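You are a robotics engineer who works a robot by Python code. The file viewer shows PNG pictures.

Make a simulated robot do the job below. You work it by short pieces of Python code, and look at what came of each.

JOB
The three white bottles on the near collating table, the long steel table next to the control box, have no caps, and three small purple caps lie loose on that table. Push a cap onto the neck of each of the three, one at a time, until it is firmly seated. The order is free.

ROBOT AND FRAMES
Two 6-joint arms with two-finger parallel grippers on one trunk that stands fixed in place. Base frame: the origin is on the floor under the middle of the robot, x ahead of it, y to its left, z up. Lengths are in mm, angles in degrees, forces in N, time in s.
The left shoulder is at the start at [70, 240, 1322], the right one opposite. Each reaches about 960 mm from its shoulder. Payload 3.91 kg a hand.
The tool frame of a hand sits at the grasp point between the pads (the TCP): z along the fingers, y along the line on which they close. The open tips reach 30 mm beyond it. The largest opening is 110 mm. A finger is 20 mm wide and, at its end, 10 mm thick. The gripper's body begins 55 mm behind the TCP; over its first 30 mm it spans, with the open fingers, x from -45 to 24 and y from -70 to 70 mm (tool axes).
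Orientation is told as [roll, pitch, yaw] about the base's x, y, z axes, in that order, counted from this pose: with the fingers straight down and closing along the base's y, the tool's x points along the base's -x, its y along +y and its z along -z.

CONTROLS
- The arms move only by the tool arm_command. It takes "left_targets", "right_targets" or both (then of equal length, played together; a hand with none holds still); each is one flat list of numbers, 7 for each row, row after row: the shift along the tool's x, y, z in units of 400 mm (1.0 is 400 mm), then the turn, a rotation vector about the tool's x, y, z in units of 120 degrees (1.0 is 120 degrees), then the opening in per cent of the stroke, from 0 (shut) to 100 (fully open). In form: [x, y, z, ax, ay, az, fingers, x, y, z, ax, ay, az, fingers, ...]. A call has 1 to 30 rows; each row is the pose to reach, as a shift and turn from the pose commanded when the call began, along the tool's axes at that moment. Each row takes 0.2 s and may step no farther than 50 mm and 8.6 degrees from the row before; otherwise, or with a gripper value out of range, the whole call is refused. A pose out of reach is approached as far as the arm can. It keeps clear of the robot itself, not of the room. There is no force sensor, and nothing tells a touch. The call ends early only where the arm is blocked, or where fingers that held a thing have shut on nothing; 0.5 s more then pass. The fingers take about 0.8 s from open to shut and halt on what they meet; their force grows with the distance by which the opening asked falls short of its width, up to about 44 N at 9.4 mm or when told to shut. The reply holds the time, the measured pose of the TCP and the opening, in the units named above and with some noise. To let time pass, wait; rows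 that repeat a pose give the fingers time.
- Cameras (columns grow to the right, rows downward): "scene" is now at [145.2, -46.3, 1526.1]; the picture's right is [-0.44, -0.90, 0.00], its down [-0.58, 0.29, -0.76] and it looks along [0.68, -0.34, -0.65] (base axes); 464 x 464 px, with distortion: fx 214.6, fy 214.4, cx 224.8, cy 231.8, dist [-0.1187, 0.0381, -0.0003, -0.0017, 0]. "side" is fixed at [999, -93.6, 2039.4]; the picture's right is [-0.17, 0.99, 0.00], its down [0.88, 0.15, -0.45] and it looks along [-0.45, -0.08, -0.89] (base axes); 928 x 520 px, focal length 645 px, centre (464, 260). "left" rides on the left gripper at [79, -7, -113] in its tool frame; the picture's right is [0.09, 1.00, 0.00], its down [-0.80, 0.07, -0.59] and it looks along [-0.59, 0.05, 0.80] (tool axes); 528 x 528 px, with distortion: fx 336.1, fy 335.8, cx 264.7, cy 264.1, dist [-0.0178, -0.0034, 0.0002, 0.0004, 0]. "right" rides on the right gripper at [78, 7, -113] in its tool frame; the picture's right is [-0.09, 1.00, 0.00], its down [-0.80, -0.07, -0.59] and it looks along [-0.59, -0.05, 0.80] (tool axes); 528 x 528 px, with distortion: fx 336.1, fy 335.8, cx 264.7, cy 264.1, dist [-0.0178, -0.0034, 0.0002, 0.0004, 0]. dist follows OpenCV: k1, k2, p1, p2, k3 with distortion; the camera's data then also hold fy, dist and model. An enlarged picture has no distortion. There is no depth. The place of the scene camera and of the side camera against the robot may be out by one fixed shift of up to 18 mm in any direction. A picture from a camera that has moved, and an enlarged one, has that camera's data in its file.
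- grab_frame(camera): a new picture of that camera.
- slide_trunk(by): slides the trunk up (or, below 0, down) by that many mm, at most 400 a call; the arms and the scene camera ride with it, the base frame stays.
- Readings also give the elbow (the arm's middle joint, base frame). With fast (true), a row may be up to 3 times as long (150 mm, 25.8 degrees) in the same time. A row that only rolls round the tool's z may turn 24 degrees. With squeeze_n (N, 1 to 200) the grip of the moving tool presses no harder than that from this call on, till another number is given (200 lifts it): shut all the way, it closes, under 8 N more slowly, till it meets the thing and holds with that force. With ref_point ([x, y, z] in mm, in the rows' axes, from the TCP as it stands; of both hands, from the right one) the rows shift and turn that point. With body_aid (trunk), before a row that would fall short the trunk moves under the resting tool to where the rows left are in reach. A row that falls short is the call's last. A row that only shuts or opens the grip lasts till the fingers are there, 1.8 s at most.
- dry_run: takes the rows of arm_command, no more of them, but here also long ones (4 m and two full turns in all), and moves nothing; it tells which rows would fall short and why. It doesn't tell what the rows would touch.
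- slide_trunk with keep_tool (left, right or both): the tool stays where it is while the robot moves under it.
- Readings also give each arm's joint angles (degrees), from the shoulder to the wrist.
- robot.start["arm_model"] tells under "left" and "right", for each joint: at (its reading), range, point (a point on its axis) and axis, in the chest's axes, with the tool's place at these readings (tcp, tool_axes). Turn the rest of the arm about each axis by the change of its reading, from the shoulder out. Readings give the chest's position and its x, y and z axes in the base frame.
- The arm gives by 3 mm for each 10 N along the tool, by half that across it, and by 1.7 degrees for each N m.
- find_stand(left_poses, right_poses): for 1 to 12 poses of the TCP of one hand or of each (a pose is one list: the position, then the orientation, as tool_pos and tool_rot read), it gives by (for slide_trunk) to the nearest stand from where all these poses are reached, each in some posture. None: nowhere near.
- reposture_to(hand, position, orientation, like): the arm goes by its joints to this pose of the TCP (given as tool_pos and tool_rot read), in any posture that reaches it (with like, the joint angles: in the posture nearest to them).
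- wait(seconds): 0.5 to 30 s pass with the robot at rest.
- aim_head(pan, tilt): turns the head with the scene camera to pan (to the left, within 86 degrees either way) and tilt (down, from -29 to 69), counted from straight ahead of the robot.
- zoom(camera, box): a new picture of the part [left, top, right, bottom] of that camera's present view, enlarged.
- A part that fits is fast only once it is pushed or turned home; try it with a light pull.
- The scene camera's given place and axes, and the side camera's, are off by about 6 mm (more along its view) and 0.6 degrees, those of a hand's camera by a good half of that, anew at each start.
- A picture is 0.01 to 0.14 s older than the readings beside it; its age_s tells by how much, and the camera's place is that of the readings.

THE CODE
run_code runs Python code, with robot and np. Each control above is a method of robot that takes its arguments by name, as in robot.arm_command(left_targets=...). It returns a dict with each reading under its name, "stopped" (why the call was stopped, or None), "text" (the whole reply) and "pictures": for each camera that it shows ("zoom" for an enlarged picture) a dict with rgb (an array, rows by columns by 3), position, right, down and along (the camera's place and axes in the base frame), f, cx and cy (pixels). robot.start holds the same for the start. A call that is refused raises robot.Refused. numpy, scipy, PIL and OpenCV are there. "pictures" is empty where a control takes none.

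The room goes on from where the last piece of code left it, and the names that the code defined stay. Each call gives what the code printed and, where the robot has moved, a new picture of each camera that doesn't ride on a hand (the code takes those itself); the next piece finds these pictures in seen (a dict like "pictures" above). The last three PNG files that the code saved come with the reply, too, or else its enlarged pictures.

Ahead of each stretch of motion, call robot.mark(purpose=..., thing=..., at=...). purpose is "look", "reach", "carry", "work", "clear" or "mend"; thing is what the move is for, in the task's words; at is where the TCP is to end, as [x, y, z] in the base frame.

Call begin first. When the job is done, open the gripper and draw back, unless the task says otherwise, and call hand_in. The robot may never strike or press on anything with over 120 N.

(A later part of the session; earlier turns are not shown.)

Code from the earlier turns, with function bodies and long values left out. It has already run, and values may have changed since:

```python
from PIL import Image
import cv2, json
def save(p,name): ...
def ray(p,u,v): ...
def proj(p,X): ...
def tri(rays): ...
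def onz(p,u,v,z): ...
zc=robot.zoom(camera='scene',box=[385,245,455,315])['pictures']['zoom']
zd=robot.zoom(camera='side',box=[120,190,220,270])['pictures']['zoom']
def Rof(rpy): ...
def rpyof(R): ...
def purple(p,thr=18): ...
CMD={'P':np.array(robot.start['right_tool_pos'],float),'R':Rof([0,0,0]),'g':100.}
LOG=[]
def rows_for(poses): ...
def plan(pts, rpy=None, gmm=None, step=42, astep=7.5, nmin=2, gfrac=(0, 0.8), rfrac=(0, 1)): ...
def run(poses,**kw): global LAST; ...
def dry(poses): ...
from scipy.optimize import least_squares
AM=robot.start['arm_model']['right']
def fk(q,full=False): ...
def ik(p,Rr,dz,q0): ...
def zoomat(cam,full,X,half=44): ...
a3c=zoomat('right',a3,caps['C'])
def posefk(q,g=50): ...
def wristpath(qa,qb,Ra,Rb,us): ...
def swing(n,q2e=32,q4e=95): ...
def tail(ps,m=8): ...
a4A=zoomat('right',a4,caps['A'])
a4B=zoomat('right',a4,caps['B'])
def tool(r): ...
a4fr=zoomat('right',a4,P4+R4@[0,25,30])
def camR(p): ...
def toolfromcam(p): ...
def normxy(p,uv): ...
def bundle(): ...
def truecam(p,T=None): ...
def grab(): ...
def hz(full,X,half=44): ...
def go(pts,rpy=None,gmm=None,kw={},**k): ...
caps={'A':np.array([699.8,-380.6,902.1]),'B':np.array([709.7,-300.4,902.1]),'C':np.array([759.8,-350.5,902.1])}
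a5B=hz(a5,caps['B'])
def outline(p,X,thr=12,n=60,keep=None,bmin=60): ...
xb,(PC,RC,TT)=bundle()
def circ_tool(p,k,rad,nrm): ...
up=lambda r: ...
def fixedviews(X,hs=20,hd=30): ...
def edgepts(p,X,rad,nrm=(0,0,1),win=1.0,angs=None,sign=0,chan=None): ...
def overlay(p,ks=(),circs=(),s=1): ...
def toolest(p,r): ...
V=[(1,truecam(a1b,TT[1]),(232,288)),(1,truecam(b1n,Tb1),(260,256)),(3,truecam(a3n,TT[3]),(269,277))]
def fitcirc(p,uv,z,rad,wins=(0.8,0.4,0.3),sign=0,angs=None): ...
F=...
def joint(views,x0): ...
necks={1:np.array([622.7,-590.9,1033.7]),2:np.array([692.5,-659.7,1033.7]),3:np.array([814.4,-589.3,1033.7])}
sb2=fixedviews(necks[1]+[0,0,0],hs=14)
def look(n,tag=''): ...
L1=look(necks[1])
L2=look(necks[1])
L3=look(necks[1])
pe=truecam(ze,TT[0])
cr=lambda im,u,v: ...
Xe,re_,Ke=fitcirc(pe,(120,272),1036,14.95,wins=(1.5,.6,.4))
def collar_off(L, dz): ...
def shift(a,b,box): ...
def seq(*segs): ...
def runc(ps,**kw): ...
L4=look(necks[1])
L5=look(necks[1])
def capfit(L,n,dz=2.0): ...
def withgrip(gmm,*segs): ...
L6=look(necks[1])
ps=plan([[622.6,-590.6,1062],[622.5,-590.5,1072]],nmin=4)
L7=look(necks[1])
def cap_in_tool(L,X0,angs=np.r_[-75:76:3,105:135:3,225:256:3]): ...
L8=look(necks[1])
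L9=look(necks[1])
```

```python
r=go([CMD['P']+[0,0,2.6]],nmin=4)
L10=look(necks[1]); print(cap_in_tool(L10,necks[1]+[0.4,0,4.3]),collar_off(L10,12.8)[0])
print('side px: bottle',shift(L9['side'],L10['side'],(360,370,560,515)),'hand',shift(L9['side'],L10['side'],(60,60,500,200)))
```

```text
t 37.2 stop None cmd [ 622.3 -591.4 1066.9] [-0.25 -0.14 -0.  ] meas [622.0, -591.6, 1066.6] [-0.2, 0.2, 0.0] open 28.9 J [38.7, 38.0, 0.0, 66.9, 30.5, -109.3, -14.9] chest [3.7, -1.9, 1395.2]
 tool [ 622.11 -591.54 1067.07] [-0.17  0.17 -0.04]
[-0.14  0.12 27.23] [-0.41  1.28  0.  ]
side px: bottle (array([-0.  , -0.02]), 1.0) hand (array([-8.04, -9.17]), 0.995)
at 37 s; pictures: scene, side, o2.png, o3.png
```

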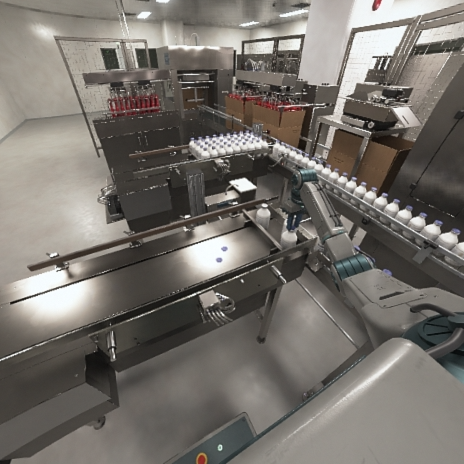

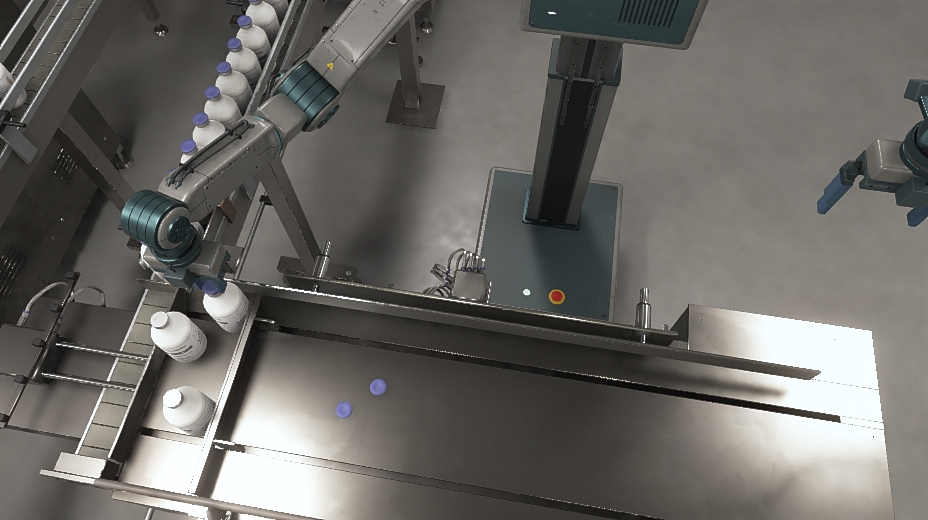

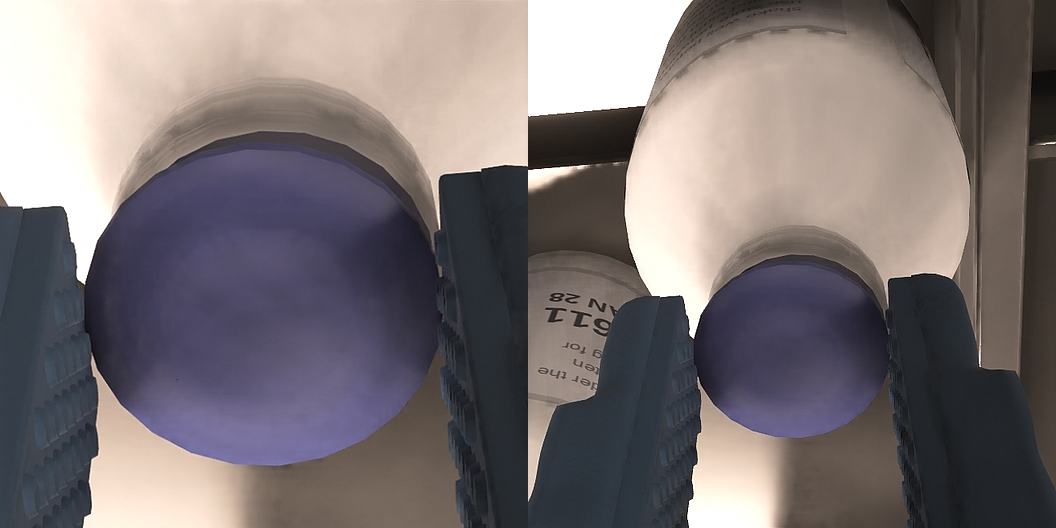

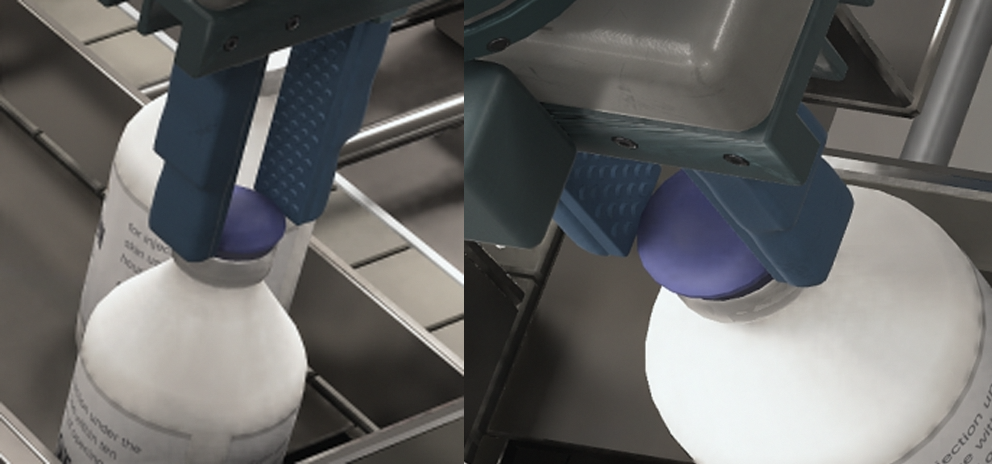

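```python
Ls=dict(L1=L1,L2=L2,L3=L3,L4=L4,L5=L5,L6=L6,L7=L7,L8=L8,L9=L9,L10=L10)
for nm,L in Ls.items():
    print(nm,'label',shift(sb2[1],L['side'],(660,380,745,500)),'outline',shift(sb2[1],L['side'],(360,370,560,515)),'divider',shift(sb2[1],L['side'],(800,280,920,420)),L['read']['chest position'],L['read']['chest axes'][2])
crop=lambda L: cv2.resize(L['side']['rgb'][180:380,360:580],None,fx=2.2,fy=2.2,interpolation=cv2.INTER_CUBIC)
crop2=lambda L: cv2.resize(L['scene']['rgb'][175:300,155:292],(484,440),interpolation=cv2.INTER_CUBIC)
Image.fromarray(np.vstack([np.hstack([crop(L) for L in (L5,L6,L7)]),np.hstack([crop2(L) for L in (L5,L6,L7)])])).save('o1.png')
Image.fromarray(np.hstack([L['z']['rgb'] for L in (L5,L6,L7)])).save('o2.png')
```

```text
L1 label (array([ 0.07, -0.03]), 0.998) outline (array([0.09, 0.05]), 0.999) divider (array([0.01, 0.01]), 0.998) [3.2, 0.2, 1395.3] [0.0025, -0.0001, 1.0]
L2 label (array([0.11, 0.02]), 0.998) outline (array([0.18, 0.11]), 0.999) divider (array([-0.01,  0.03]), 0.998) [2.1, 2.6, 1396.1] [0.0004, 0.0018, 1.0]
L3 label (array([ 0.06, -0.  ]), 0.999) outline (array([0.09, 0.04]), 1.0) divider (array([-0.02,  0.02]), 0.998) [4.3, -1.1, 1395.7] [0.0027, -0.0004, 1.0]
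L4 label (array([ 0.06, -0.01]), 0.998) outline (array([0.14, 0.11]), 0.999) divider (array([-0.01, -0.  ]), 0.998) [4.1, -0.9, 1395.8] [0.0025, -0.0002, 1.0]
L5 label (array([0.1, 0. ]), 0.997) outline (array([0.19, 0.12]), 0.999) divider (array([-0.  , -0.04]), 0.992) [4.7, -1.2, 1395.7] [0.0029, -0.0004, 1.0]
L6 label (array([ 1.  , -0.08]), 0.996) outline (array([ 1.12, -0.11]), 0.999) divider (array([-0.04,  0.19]), 0.989) [-0.7, 3.9, 1395.7] [-0.0007, 0.0026, 1.0]
L7 label (array([ 0.8 , -0.03]), 0.997) outline (array([ 0.88, -0.06]), 1.0) divider (array([-0.03, -0.06]), 0.992) [3.8, -2.0, 1395.2] [0.003, -0.0005, 1.0]
L8 label (array([ 0.8 , -0.06]), 0.998) outline (array([ 0.89, -0.06]), 1.0) divider (array([-0.01, -0.05]), 0.997) [3.6, -2.0, 1395.2] [0.0029, -0.0005, 1.0]
L9 label (array([ 0.79, -0.03]), 0.997) outline (array([ 0.87, -0.02]), 1.0) divider (array([-0.01,  0.02]), 0.998) [3.5, -1.8, 1395.2] [0.0028, -0.0004, 1.0]
L10 label (array([ 0.81, -0.04]), 0.997) outline (array([ 0.87, -0.05]), 1.0) divider (array([0.02, 0.02]), 0.998) [3.7, -1.9, 1395.2] [0.0029, -0.0004, 1.0]
at 37 s; pictures: o1.png, o2.png
```

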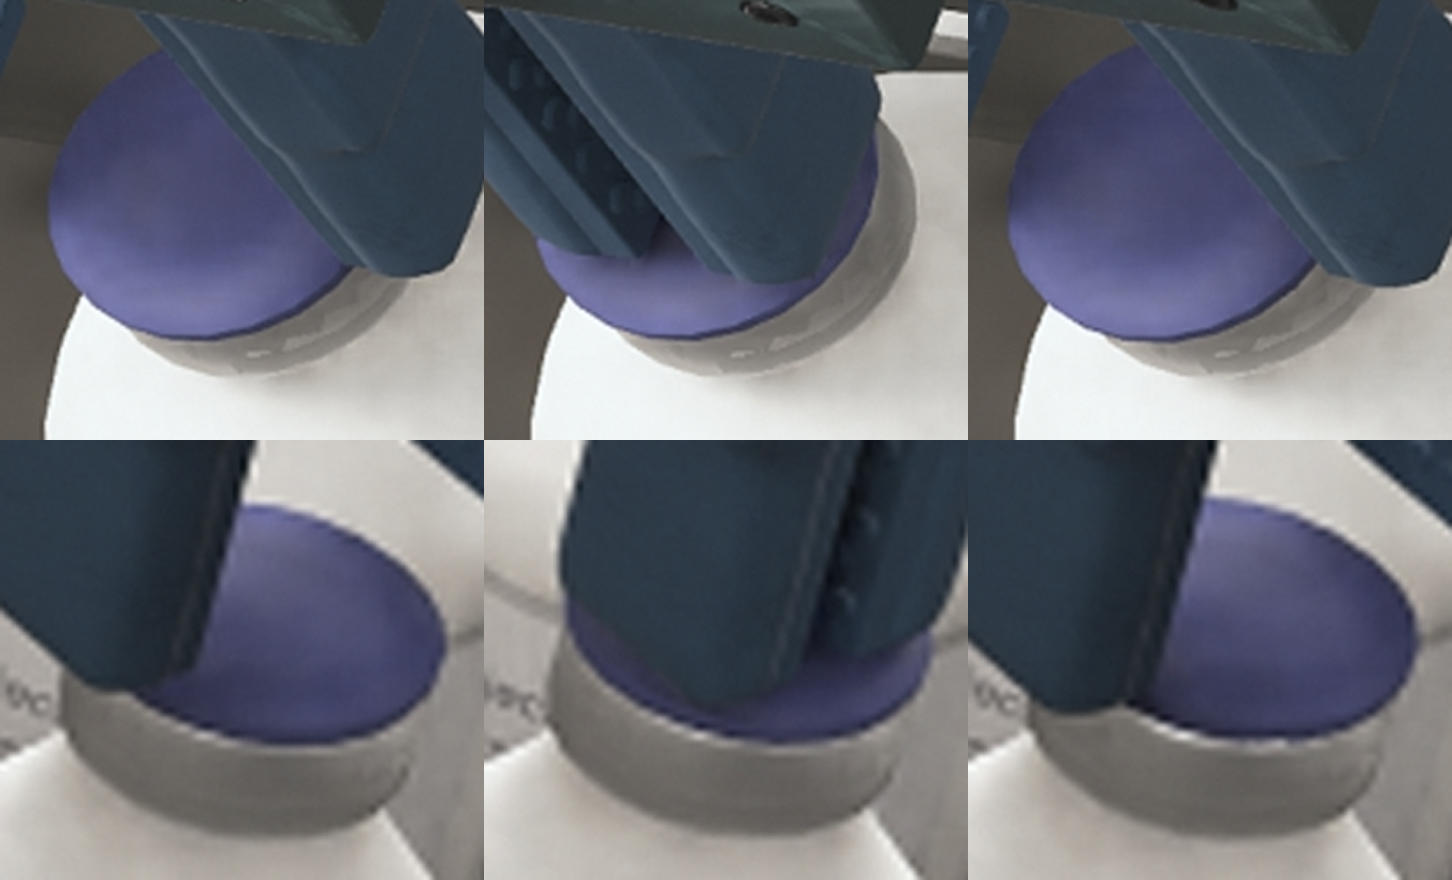

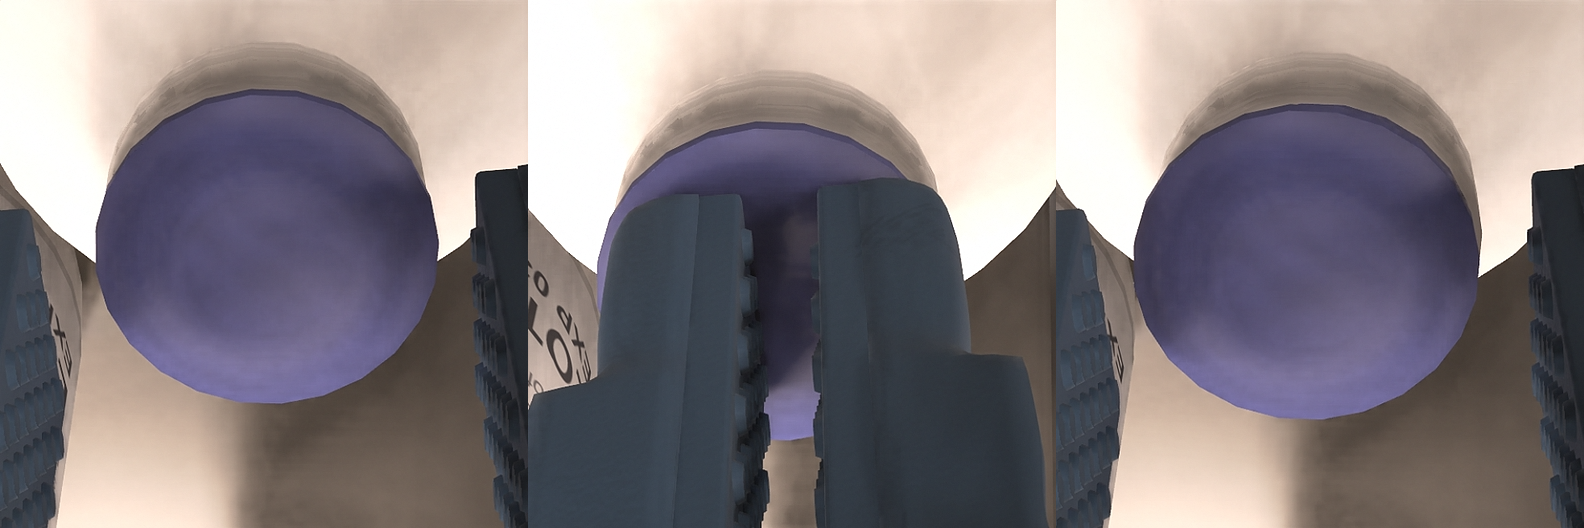

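```python
def fkw(r):
    A=np.array(r['chest axes']).T; a,b=fk(r['right_joint angles']); return A@a+r['chest position'],a,rpyof(b)
cm={l[2][0].__repr__()+str(l[2]):l for l in LOG}
for nm,L in Ls.items():
    r=L['read']; l=[x for x in LOG if x[2]==r['right_tool_pos']][-1]
    w,a,rp=fkw(r); q,e,el=ik(l[0],Rof(l[1]),75,r['right_joint angles'])
    print(nm,'meas-cmd',L['T'][0]-l[0],'fk-meas',w-L['T'][0],'armonly-cmd',a+[3,0,1396.5]-l[0],rp,'dq',np.array(r['right_joint angles'])-q)
q=np.array(L6['read']['right_joint angles']); J=np.array([(fk(q+np.eye(7)[i]*0.01)[0]-fk(q)[0])/np.radians(0.01) for i in range(7)]); print('torque per 10 N up',J[:,2]*0.01)
q=np.array(AM['at']); J=np.array([(fk(q+np.eye(7)[i]*0.01)[0]-fk(q)[0])/np.radians(0.01) for i in range(7)]); print('start pose',J.T*0.01)
```

```text
L1 meas-cmd [-0.57  0.61  2.25] fk-meas [-1.58  0.24  2.05] armonly-cmd [-1.53  0.62  7.1 ] [-0.21 -0.37 -0.09] dq [-0.06  0.41  0.    1.08  0.63 -0.76  0.55]
L2 meas-cmd [-1.19  0.41 11.02] fk-meas [-0.21  1.86  1.83] armonly-cmd [-0.37  0.26 12.44] [-0.21 -0.42  0.  ] dq [ 0.41  0.48  0.    1.17  0.56 -1.25  0.43]
L3 meas-cmd [ 0.4  -0.39  0.55] fk-meas [-1.78  0.64  1.82] armonly-cmd [-1.86  1.15  5.08] [-0.07 -0.26 -0.1 ] dq [-0.15  0.34  0.    0.94  0.69 -0.67  0.56]
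L4 meas-cmd [ 0.7  -0.32  1.33] fk-meas [-1.88 -0.34  1.8 ] armonly-cmd [-1.45  0.17  5.49] [-0.12 -0.33 -0.14] dq [-0.07  0.38  0.    0.82  0.65 -0.58  0.49]
L5 meas-cmd [ 0.41 -0.23  0.45] fk-meas [-1.53 -0.52  1.6 ] armonly-cmd [-1.89  0.32  4.88] [-0.14 -0.25 -0.07] dq [-0.12  0.37  0.    0.83  0.62 -0.59  0.44]
L6 meas-cmd [-0.63  1.65 16.59] fk-meas [-1.74  1.34  2.02] armonly-cmd [ 1.16  0.   17.43] [-0.5  -0.82  0.04] dq [ 0.67  0.56  0.    1.56  0.44 -1.4   0.49]
L7 meas-cmd [0.66 0.14 0.34] fk-meas [-2.96 -0.53  1.31] armonly-cmd [-2.14  1.45  5.1 ] [-0.32 -0.36 -0.  ] dq [-0.32  0.34  0.    1.26  0.57 -0.62  0.58]
L8 meas-cmd [-0.44  0.41  0.97] fk-meas [-1.9  -1.03  1.54] armonly-cmd [-2.    1.22  5.89] [-0.37 -0.41 -0.11] dq [-0.3   0.37  0.    1.33  0.55 -0.65  0.69]
L9 meas-cmd [0.27 0.44 0.63] fk-meas [-2.05 -1.03  1.34] armonly-cmd [-1.37  1.08  5.24] [-0.23 -0.27  0.03] dq [-0.1   0.27  0.    0.93  0.45 -0.65  0.39]
L10 meas-cmd [-0.19 -0.14  0.17] fk-meas [-2.13 -1.03  2.62] armonly-cmd [-2.08  0.6   6.12] [-0.22 -0.27  0.01] dq [-0.14  0.4   0.    1.06  0.61 -0.75  0.44]
torque per 10 N up [ 5.54  2.74  0.    3.04 -0.01  0.03 -0.  ]
start pose [[ 0.71 -0.59  0.   -2.09 -1.15  1.5  -0.  ]
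 [ 0.   -1.54  0.    2.41  1.49  1.16 -0.  ]
 [ 2.96  1.96  0.   -0.98 -0.01  0.   -0.  ]]
at 37 s; pictures: none, as the robot has not moved
```

```python
def rel(p,X0,capangs,half=55,d=12.):
    # apparent offset of collar's lower edge from the cap's rim, assuming height d
    az=np.degrees(np.arctan2(*(p['position']-X0)[[1,0]]))
    X,rad,K=fitcirc(p,proj(p,X0)[0],X0[2],14.95,wins=(2,1,.6,.4),angs=az+np.array(capangs))
    s_=rad/14.95; Y=X-[0,0,d*s_]
    for w in (2,1,.6):
        K2=edgepts(p,Y,14.35*s_,win=w,sign=1,angs=az+np.r_[half[0]:half[1]:3]); Q=np.array([onz(p,*u,Y[2]) for u in K2])
        s=least_squares(lambda x:np.linalg.norm(Q[:,:2]-x,axis=1)-14.35*s_,Y[:2],loss='cauchy',f_scale=.15); Y=np.r_[s.x,Y[2]]
    v=p['position']-X; v/=np.linalg.norm(v); h=v[:2]/np.linalg.norm(v[:2])
    dd=d+((Y-X)[:2]@h)*v[2]/np.linalg.norm(v[:2])
    print('rad',round(rad,2),'off',Y-X,'view',v,'d if centred',round(dd,2))
    u,w=proj(p,X-[0,0,4])[0].astype(int); R_=int(24*p['f']/((X-p['position'])@p['along']))
    im=overlay(p,[K,K2],s=3); im=np.pad(im,((900,900),(900,900),(0,0)))
    return cv2.resize(im[900+3*(w-R_):900+3*(w+R_),900+3*(u-R_):900+3*(u+R_)],(400,400),interpolation=cv2.INTER_AREA)
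far=np.r_[60:301:4]
ims=[rel(zd,onz(zd,410,94,1046),far,(-55,56)),rel(zd,onz(zd,318,300,1046),far,(-55,56)),rel(zc,onz(zc,225,180,1046),far,(-45,46)),rel(pe,Xe,far,(-55,56)),
     rel(L5['side'],onz(L5['side'],452,266,1046),np.r_[170:301:4],(-75,20)),rel(L7['side'],onz(L7['side'],449,266,1046),np.r_[170:301:4],(-75,10)),rel(L5['scene'],onz(L5['scene'],229,227,1046),np.r_[40:200:4],(-50,50)),rel(truecam(L5['z'],L5['T']),necks[1]+[.8,0,2],far,(-55,56))]
Image.fromarray(np.vstack([np.hstack(ims[:4]),np.hstack(ims[4:])])).save('o1.png')
```

```text
rad 14.94 off [ -0.33  -0.24 -11.99] view [0.4  0.5  0.77] d if centred 11.52
rad 14.96 off [ -0.19  -0.2  -12.01] view [0.35 0.51 0.79] d if centred 11.65
rad 14.91 off [ -2.27   0.32 -11.97] view [-0.09  0.82  0.57] d if centred 12.39
rad 15.0 off [ -0.66  -0.23 -12.04] view [-0.4   0.62  0.68] d if centred 12.15
rad 15.08 off [ -0.96  -0.39 -12.11] view [0.32 0.42 0.85] d if centred 10.58
rad 15.03 off [ -1.17   0.52 -12.07] view [0.32 0.42 0.85] d if centred 11.54
rad 16.09 off [  1.22  -2.64 -12.91] view [-0.53  0.59  0.61] d if centred 9.87
rad 15.08 off [ -0.15   0.22 -12.1 ] view [-0.46  0.04  0.89] d if centred 12.33
at 37 s; pictures: o1.png
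```

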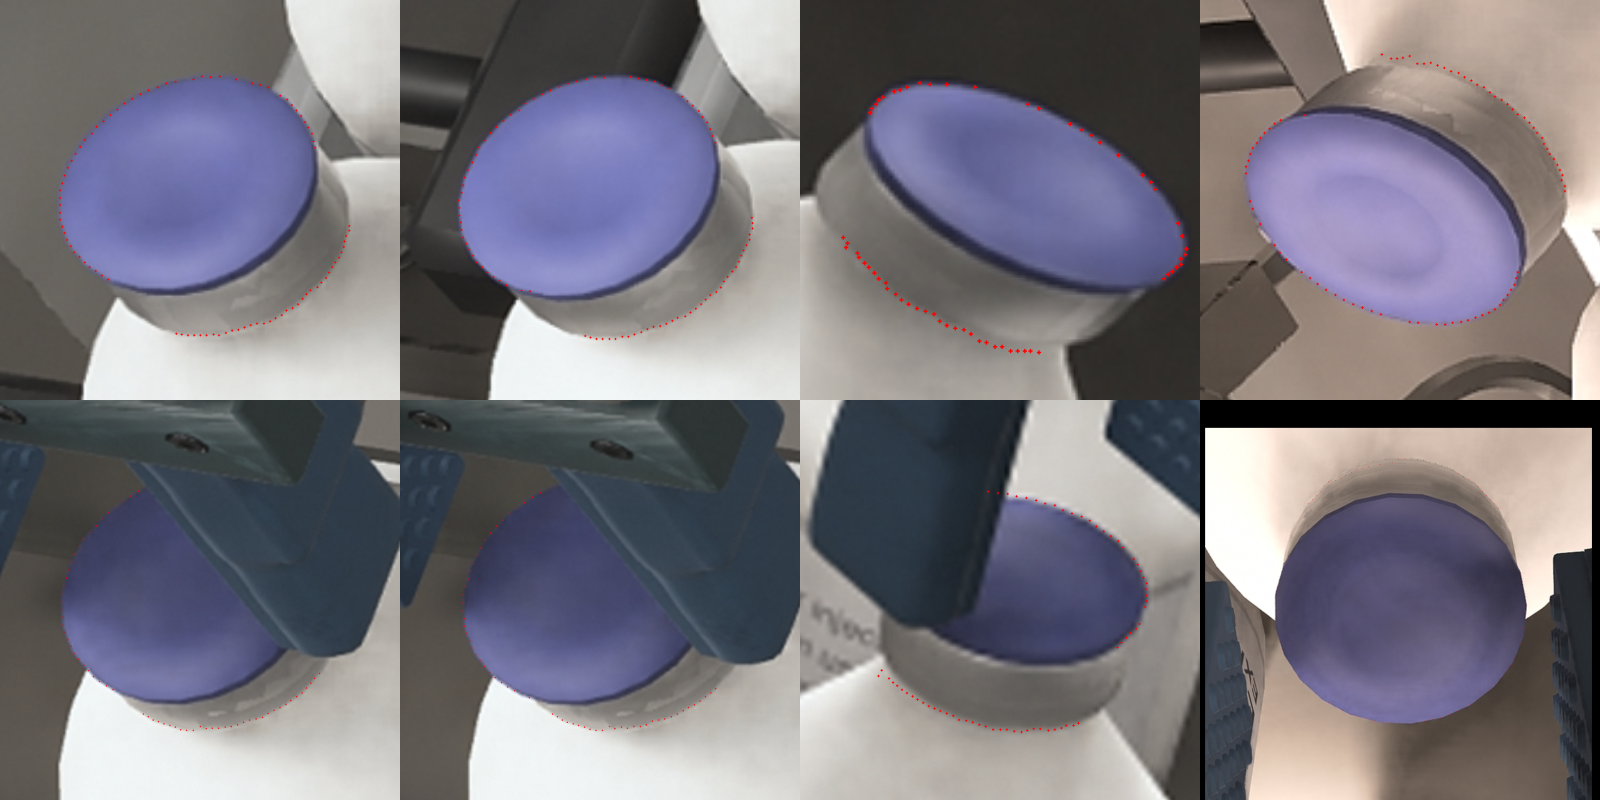

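```python
robot.mark(purpose='mend',thing='purple cap',at=[622.3,-590.6,1064.7])
r=runc(seq(dict(pts=[[621.9,-590.4,1100]],nmin=4),dict(pts=[[621.9,-590.4,1063.5]],nmin=6)),squeeze_n=200)
L11=look(necks[1]); ct=cap_in_tool(L11,necks[1]+[0.4,0,2.3]); print(ct)
CAPT=ct+np.array([-.1,0.05,27.9])-[0.67,0.13,26.55]; print(CAPT,collar_off(L11,11.6)[0])
```

```text
t 39.7 stop None cmd [ 621.9 -590.4 1063.5] [-0.25 -0.14 -0.  ] meas [621.2, -590.3, 1064.9] [-0.4, -0.2, 0.1] open 28.2 J [38.2, 37.9, 0.0, 67.2, 30.5, -108.7, -14.7] chest [3.6, -1.8, 1395.2]
 tool [ 621.4  -591.11 1064.77] [-0.4  -0.21  0.  ]
[ 0.02  0.26 26.91]
[-0.75  0.18 28.26] [-0.43  0.37  0.  ]
at 40 s; pictures: scene, side, o2.png, o3.png
```

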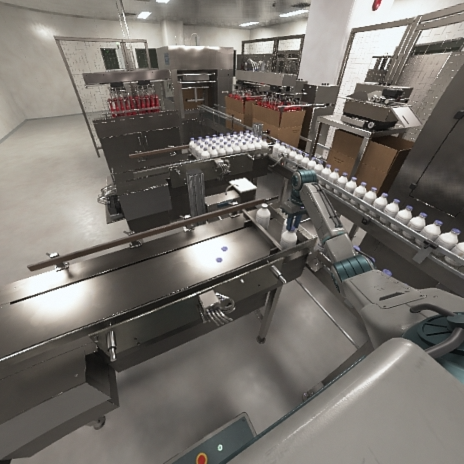

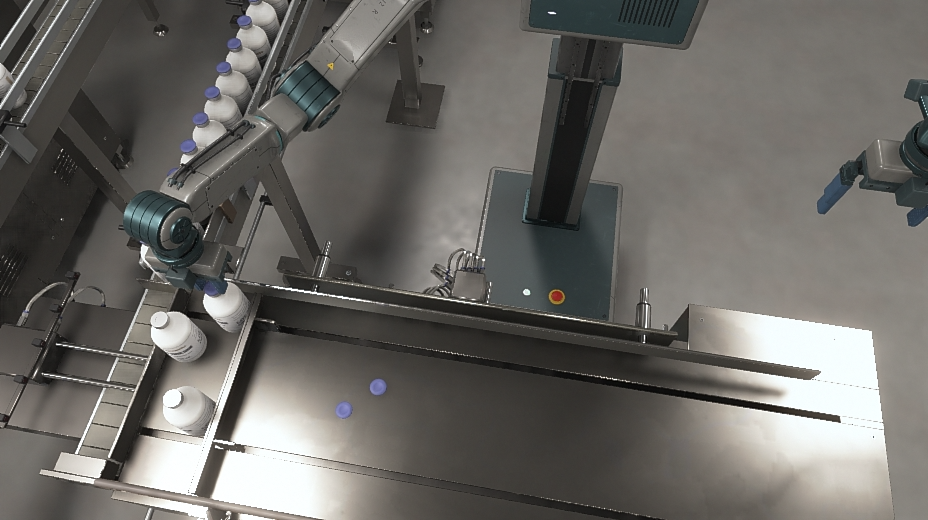

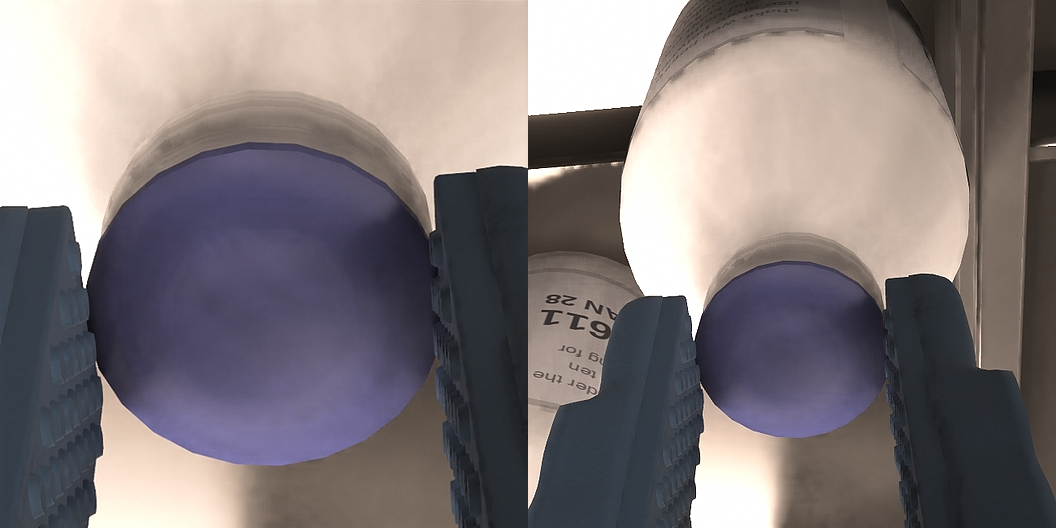

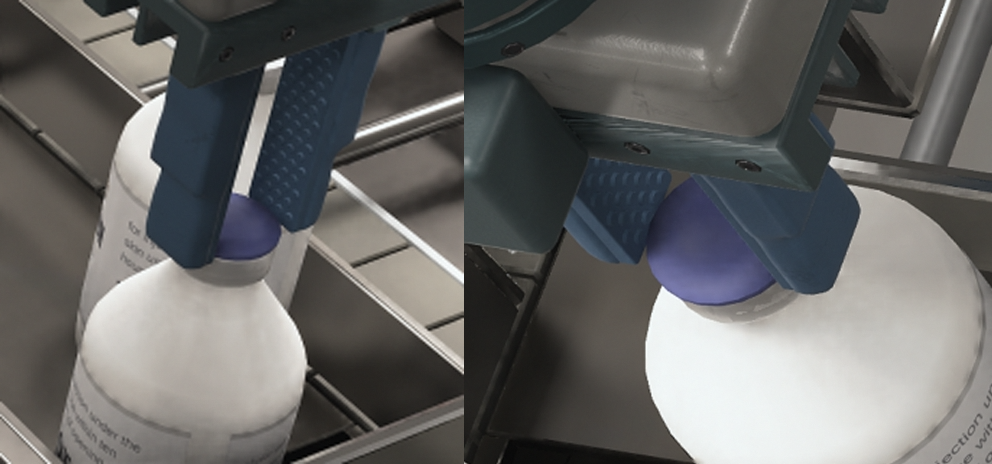

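```python
robot.mark(purpose='work',thing='purple cap on the bottle neck',at=[622,-590.6,1064])
ps=plan([[623.9,-593.2,1039]],nmin=7)
r=runc(ps); print(r['text'][-400:])
L12=look(necks[1]); print(cap_in_tool(L12,necks[1]+[0.4,0,2.3]),collar_off(L12,11.6)[0])
print('label',shift(L11['side'],L12['side'],(660,380,745,500)),'outline',shift(L11['side'],L12['side'],(360,370,560,515)), 'armonly',fkw(r)[1]+[3,0,1396.5]-CMD['P'])
```

```text
t 41.2 stop None cmd [ 623.9 -593.2 1039. ] [-0.25 -0.14 -0.  ] meas [620.8, -590.1, 1064.5] [-0.5, -0.8, 0.1] open 28.2 J [39.1, 37.5, 0.0, 64.5, 29.7, -107.0, -16.0] chest [-4.2, 6.6, 1395.6]
[-0.5, -0.8, 0.1]
right_opening: 28.2
right_joint angles: [39.1, 37.5, 0.0, 64.5, 29.7, -107.0, -16.0]
right_elbow: [291.1, -488.9, 1154.7]
right joints allow a turn about the tool's z of: [180.0, -150.0]
trunk travel left (down, up): [-892.0, 48.0]
chest position: [-4.2, 6.6, 1395.6]
chest axes: [[1.0, -0.0001, 0.0033], [0.0001, 1.0, -0.0049], [-0.0033, 0.0049, 1.0]]
head pan, tilt: [-26.2, 40.5]
 tool [ 621.16 -589.67 1063.98] [-0.46 -0.76  0.02]
[ 0.06  0.27 26.78] [0.16 0.4  0.  ]
label (array([0.26, 0.27]), 0.978) outline (array([0.25, 0.22]), 0.997) armonly [ 2.2  -1.97 22.87]
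at 41 s; pictures: scene, side, o2.png, o3.png
```

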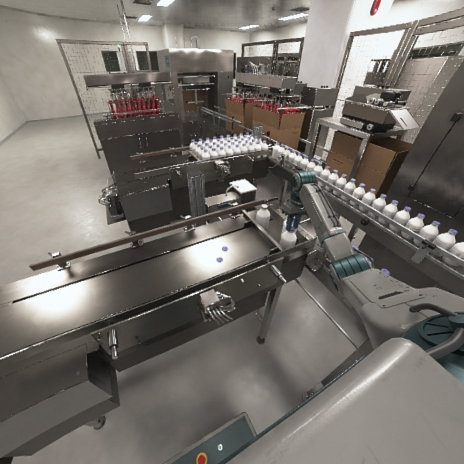

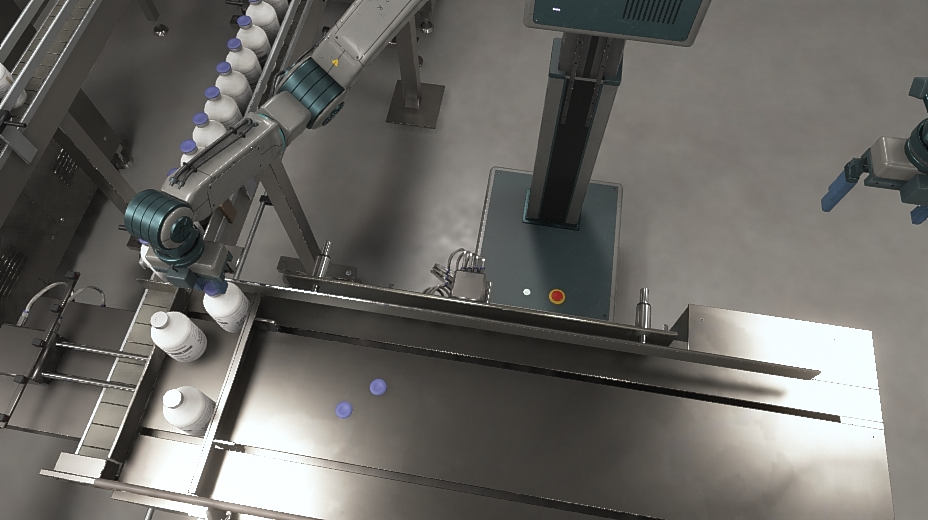

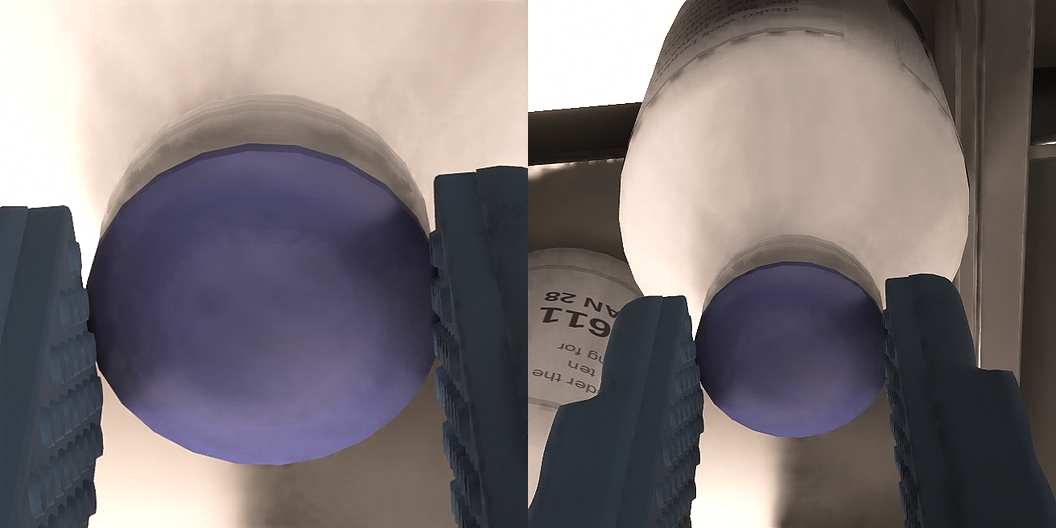

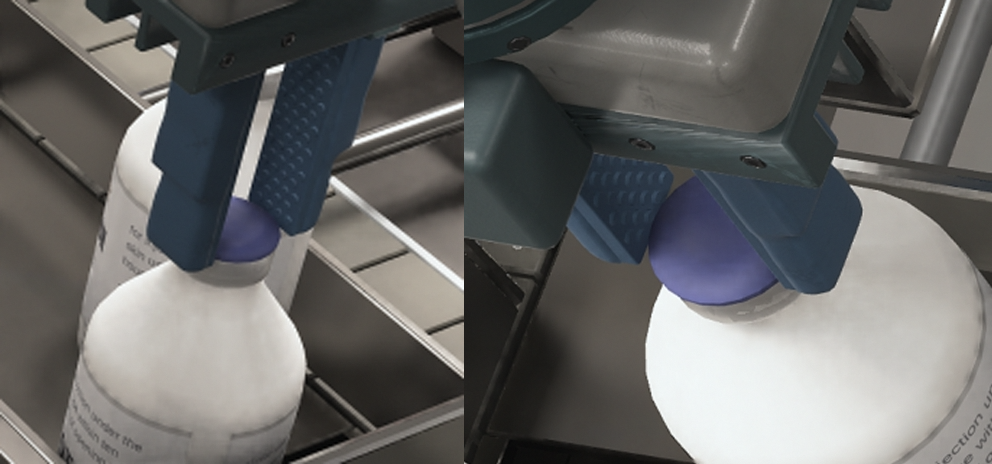

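```python
ps=seq(dict(pts=[[621.9,-590.2,1063]],nmin=5),dict(pts=[[621.9,-590.1,1067]],nmin=3))
r=runc(ps)
L13=look(necks[1]); print(cap_in_tool(L13,necks[1]+[0.4,0,4.3]),collar_off(L13,11.6)[0])
print('label',shift(L11['side'],L13['side'],(660,380,745,500)),'outline',shift(L11['side'],L13['side'],(360,370,560,515)), 'armonly',fkw(r)[1]+[3,0,1396.5]-CMD['P'])
```

```text
t 43.1 stop None cmd [ 621.9 -590.1 1067. ] [-0.25 -0.14 -0.  ] meas [621.2, -589.5, 1067.3] [-0.1, 0.0, 0.0] open 28.5 J [38.6, 37.9, 0.0, 67.2, 30.4, -109.4, -14.7] chest [3.3, -1.2, 1395.7]
 tool [ 621.68 -589.38 1067.27] [-0.14  0.03 -0.03]
[ 0.16  0.1  26.64] [-1.25 -0.44  0.  ]
label (array([0.03, 0.19]), 0.993) outline (array([-0.  ,  0.17]), 1.0) armonly [-1.66  0.78  6.15]
at 43 s; pictures: scene, side, o2.png, o3.png
```

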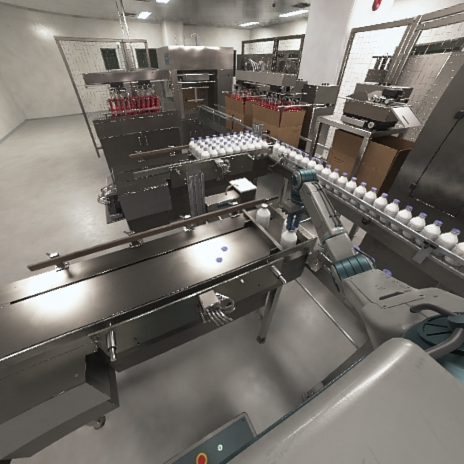

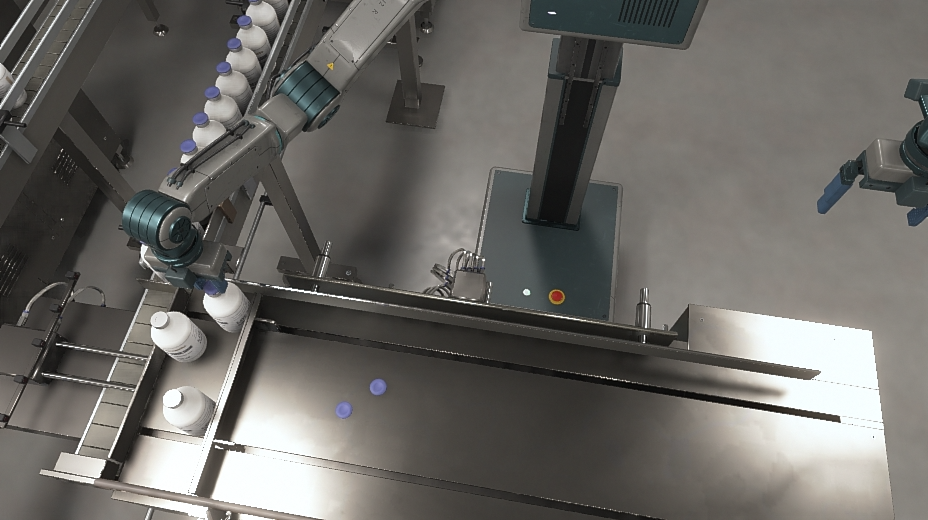

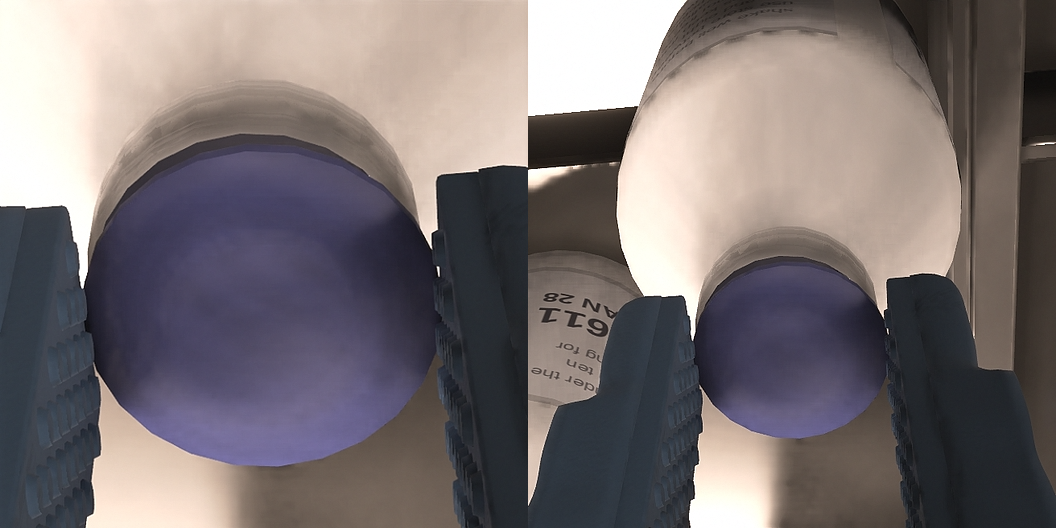

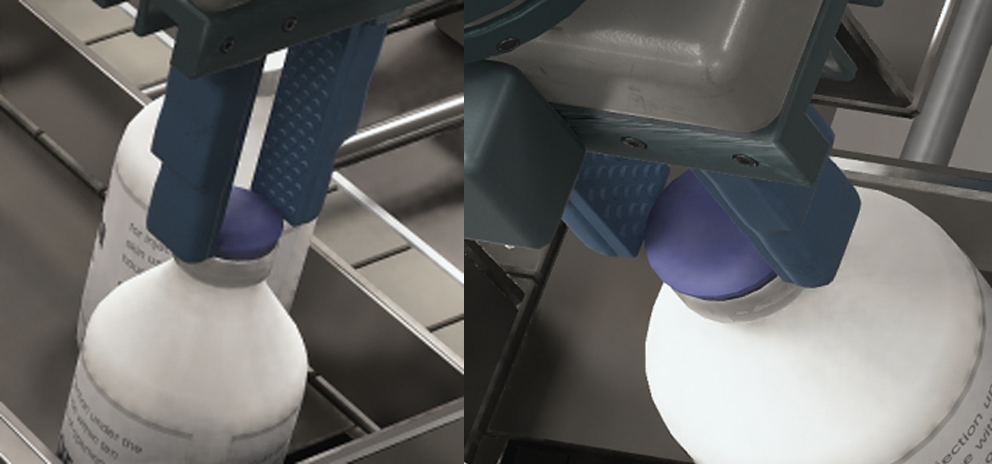

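```python
Ls.update(L11=L11,L12=L12,L13=L13)
def phase(L,X0,angs):
    p=truecam(L['z'],L['T']); X,rad,K=fitcirc(p,proj(p,X0)[0],X0[2],14.95,wins=(1.5,.6,.35),angs=angs)
    K=edgepts(p,X,rad,win=.3,angs=angs); Q=np.array([onz(p,*u,X[2]) for u in K])-X
    a=np.arctan2(Q[:,1],Q[:,0]); rr=np.linalg.norm(Q,axis=1)-rad
    c=np.mean(np.clip(rr,-.2,.2)*np.exp(24j*a)); return X,rad,np.degrees(np.angle(c))/24,abs(c)
for nm,L in Ls.items():
    if nm=='L6': continue
    X0=L['T'][0]+L['T'][1]@[-.3,0,28] if nm not in('L5','L7') else necks[1]+[.5,0,2.3]
    print(nm,phase(L,X0,np.arange(-70,70,1.)))
crop=lambda L: cv2.resize(L['z']['rgb'][40:240,130:400],None,fx=2,fy=2,interpolation=cv2.INTER_CUBIC)
Image.fromarray(np.vstack([np.hstack([crop(L) for L in g]) for g in ((L4,L5,L6),(L7,L8,L9),(L11,L12,L13))])).save('o1.png')
```

```text
L1 (array([ 622.21, -589.81, 1036.25]), np.float64(14.962763238063037), np.float64(0.06381834234937502), np.float64(0.02902978849508154))
L2 (array([ 622.14, -590.75, 1036.03]), np.float64(14.973745659048731), np.float64(0.24902258564212273), np.float64(0.02710706598431899))
L3 (array([ 622.95, -590.48, 1041.05]), np.float64(14.992615549843375), np.float64(0.11368986818030684), np.float64(0.026002279961300657))
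L4 (array([ 623.69, -591.2 , 1036.33]), np.float64(14.983003972996773), np.float64(0.1878424484044661), np.float64(0.02527677253555632))
L5 (array([ 623.49, -590.57, 1036.  ]), np.float64(15.016559561713393), np.float64(0.10301489577458327), np.float64(0.02598400018785268))
L7 (array([ 624.31, -591.67, 1036.  ]), np.float64(15.00059695057011), np.float64(0.34268647456889784), np.float64(0.024728841978178408))
L8 (array([ 622.59, -591.83, 1037.27]), np.float64(14.883619573789824), np.float64(0.17283009343556407), np.float64(0.024556404375249103))
L9 (array([ 623.12, -590.94, 1036.93]), np.float64(14.965845867471538), np.float64(0.255859453582696), np.float64(0.025588991720518685))
L10 (array([ 622.68, -591.54, 1039.07]), np.float64(14.964109432869568), np.float64(0.288978441349279), np.float64(0.026197460792199596))
L11 (array([ 622.23, -591.12, 1036.77]), np.float64(14.947098164566372), np.float64(0.46895599705898566), np.float64(0.025632795517817268))
L12 (array([ 622.29, -589.69, 1035.99]), np.float64(14.96628758171904), np.float64(0.018047704483630682), np.float64(0.025987439815756103))
L13 (array([ 622.35, -589.42, 1039.27]), np.float64(15.015714652825034), np.float64(-0.07681572069685204), np.float64(0.024410755692177804))
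at 43 s; pictures: o1.png
```

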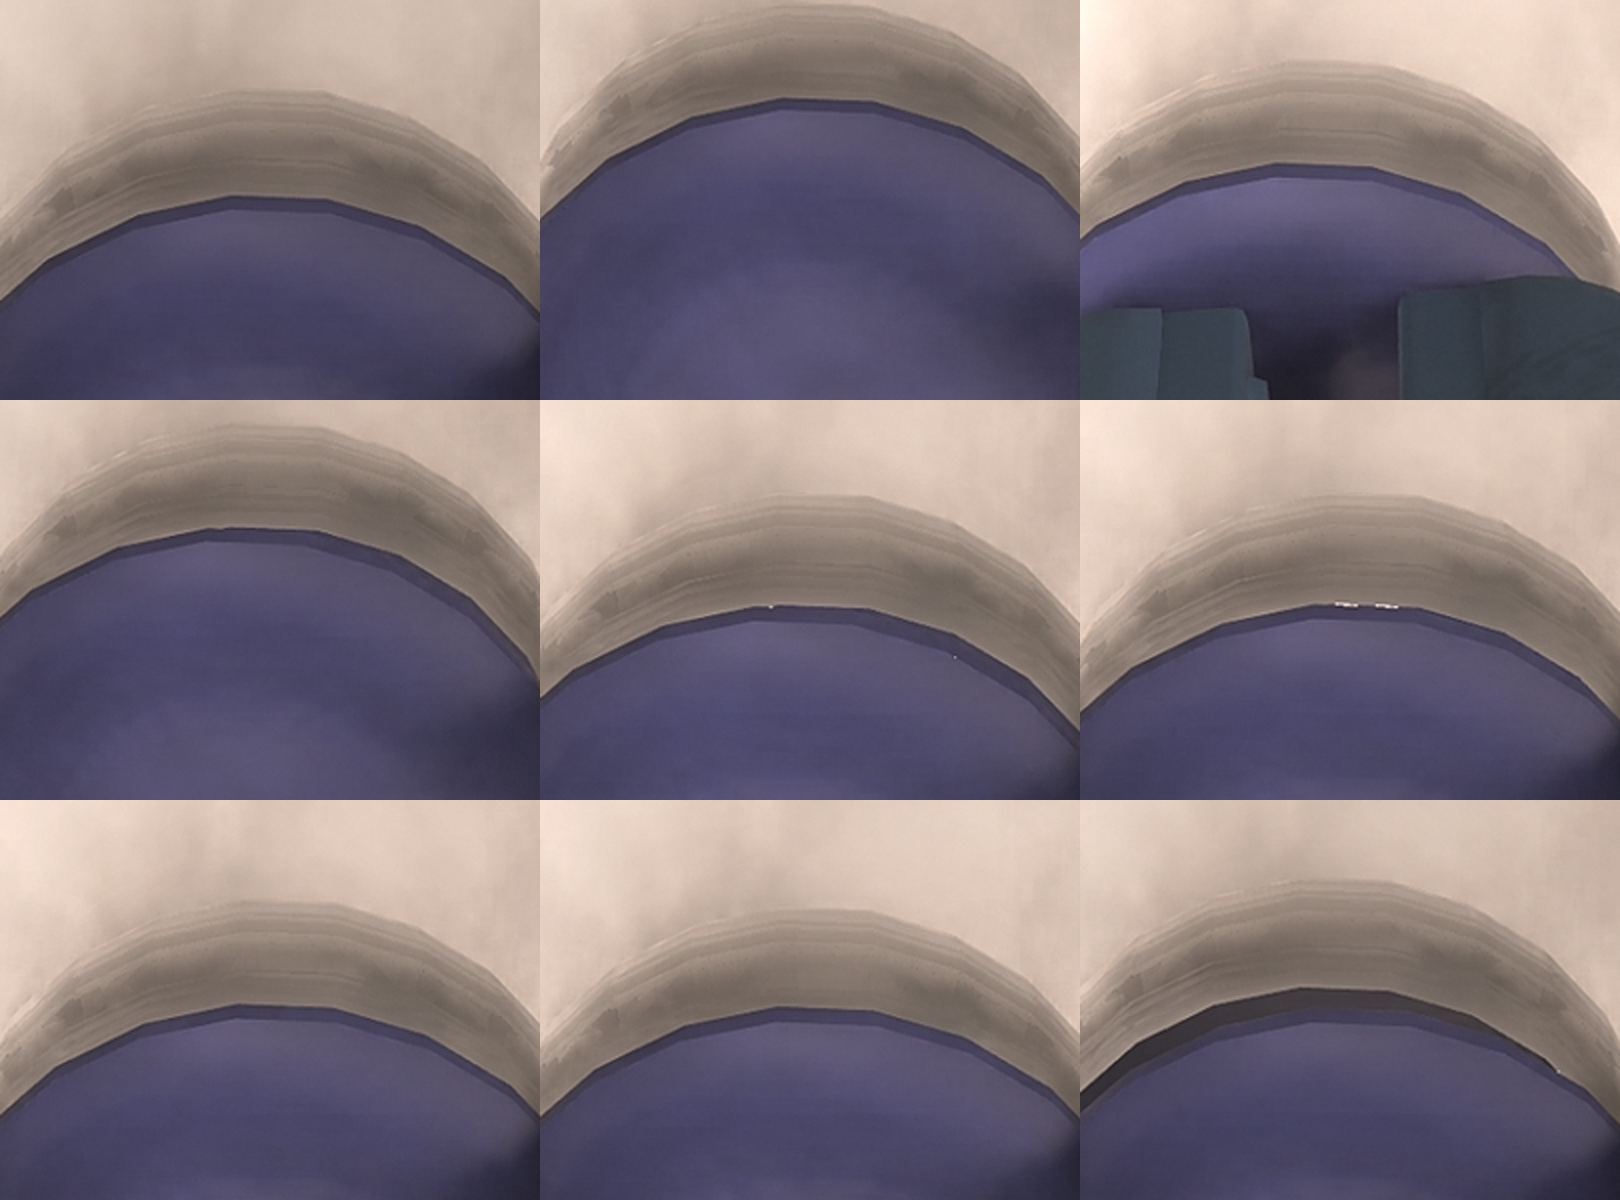

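```python
def phase2(p,X0,r0,angs=np.arange(0,360,1.),sign=0):
    X,rad,K=fitcirc(p,proj(p,X0)[0],X0[2],r0,wins=(.6,.35,.3),angs=angs,sign=sign)
    K=edgepts(p,X,rad,win=.25,angs=angs,sign=sign); Q=np.array([onz(p,*u,X[2]) for u in K])-X
    a=np.arctan2(Q[:,1],Q[:,0]); rr=np.linalg.norm(Q,axis=1)-rad
    c=np.mean(np.clip(rr,-.2,.2)*np.exp(24j*a)); return X,round(rad,3),round(np.degrees(np.angle(c))/24,2),round(abs(c),3)
print('A',phase2(truecam(a4A,TT[4]),caps['A'],14.95))
print('B',phase2(truecam(a4B,TT[4]),caps['B'],14.95),phase2(truecam(a5B,TT[5]),caps['B'],14.95))
print('C',phase2(truecam(a4fr,TT[4]),caps['C'],14.95,np.arange(170,370,1.)),phase2(truecam(a3c,TT[3]),caps['C'],14.95))
print(1,phase2(V[1][1],F[1][0],13.75))
print(2,phase2(V[3][1],F[3][0],13.75,np.arange(-250,20,1.),-1))
print(3,phase2(V[2][1],F[2][0],13.75,sign=-1))
sd=robot.grab_frame(camera='side')['pictures']['side']
save(robot.zoom(camera='side',box=[120,260,280,450])['pictures']['zoom'],'o1.png')
save(L13['full'],'o2.png')
```

```text
A (array([ 699.66, -380.59,  902.1 ]), np.float64(14.99), np.float64(0.09), np.float64(0.024))
B (array([ 709.52, -300.39,  902.1 ]), np.float64(14.967), np.float64(0.1), np.float64(0.026)) (array([ 709.57, -300.28,  902.1 ]), np.float64(14.953), np.float64(0.18), np.float64(0.026))
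C (array([ 759.69, -350.49,  902.1 ]), np.float64(14.946), np.float64(-0.06), np.float64(0.028)) (array([ 759.65, -350.66,  902.1 ]), np.float64(14.914), np.float64(0.02), np.float64(0.025))
1 (array([ 622.57, -590.95, 1034.  ]), np.float64(13.763), np.float64(-0.25), np.float64(0.019))
2 (array([ 692.27, -659.69, 1034.  ]), np.float64(13.756), np.float64(5.24), np.float64(0.02))
3 (array([ 813.93, -589.17, 1034.  ]), np.float64(13.763), np.float64(4.38), np.float64(0.019))
at 43 s; pictures: o1.png, o2.png
```

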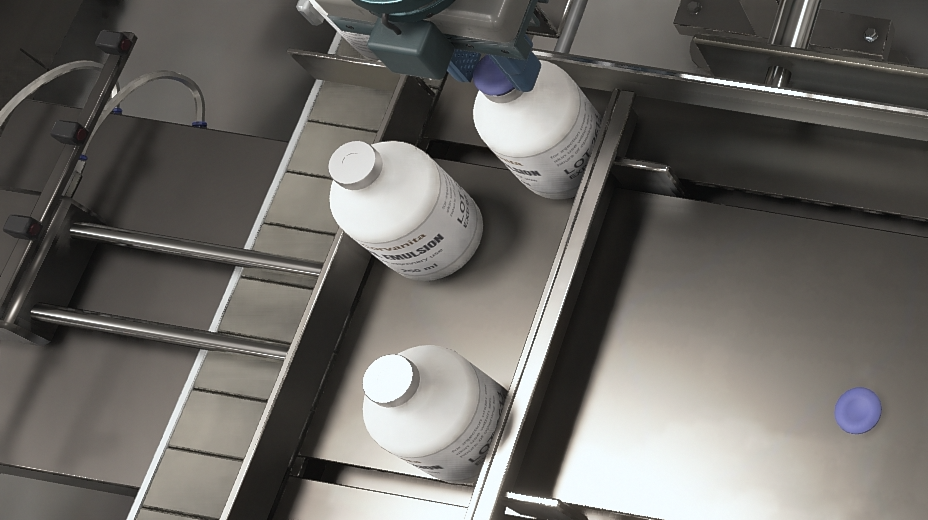

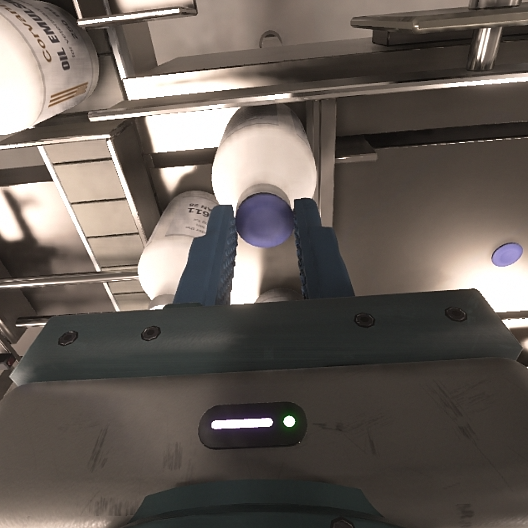

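```python
necks[1]=np.array([622.6,-590.6,1034.3]); necks[2]=np.array([692.2,-659.5,1034.3]); necks[3]=np.array([813.6,-589.0,1034.3])
for yaw in (0,-20):
    ps=seq(dict(pts=[[622,-590,1095],[680,-648,1095],[691.6,-659.2,1072]],rpy=[-0.15,-0.1,yaw],step=30),dict(pts=[[693,-660.5,1045]]))
    dry(ps)
for dz in (75,40,10): print(dz,ik(np.array([691.6,-659.2,1064]),Rof([0,0,0]),dz,[60,35,0,30,15,-95,-20]),ik(np.array([693,-660.5,1048]),Rof([0,0,0]),dz,[60,35,0,30,15,-95,-20])[0])
```

```text
DRY every row is in reach
DRY every row is in reach
75 (array([ 64.37,  34.  ,   0.  ,  22.27,  13.97, -90.67, -31.16]), np.float64(9.279608097272561e-10), array([ 385.82, -468.63, 1269.16])) [ 66.74  33.54   0.    15.65  12.61 -86.15 -32.22]
40 (array([ 64.45,  34.64,   0.  ,  27.53,  14.25, -95.98, -30.45]), np.float64(1.1125905857281642e-11), array([ 383.64, -472.45, 1235.72])) [ 65.2   34.28   0.    23.76  13.66 -92.89 -31.07]
10 (array([ 65.53,  35.06,   0.  ,  30.31,  13.94, -99.71, -30.19]), np.float64(1.0632178960878786e-09), array([ 384.45, -474.88, 1212.39])) [ 65.7   34.77   0.    27.53  13.65 -97.09 -30.63]
at 43 s; pictures: scene, side
```

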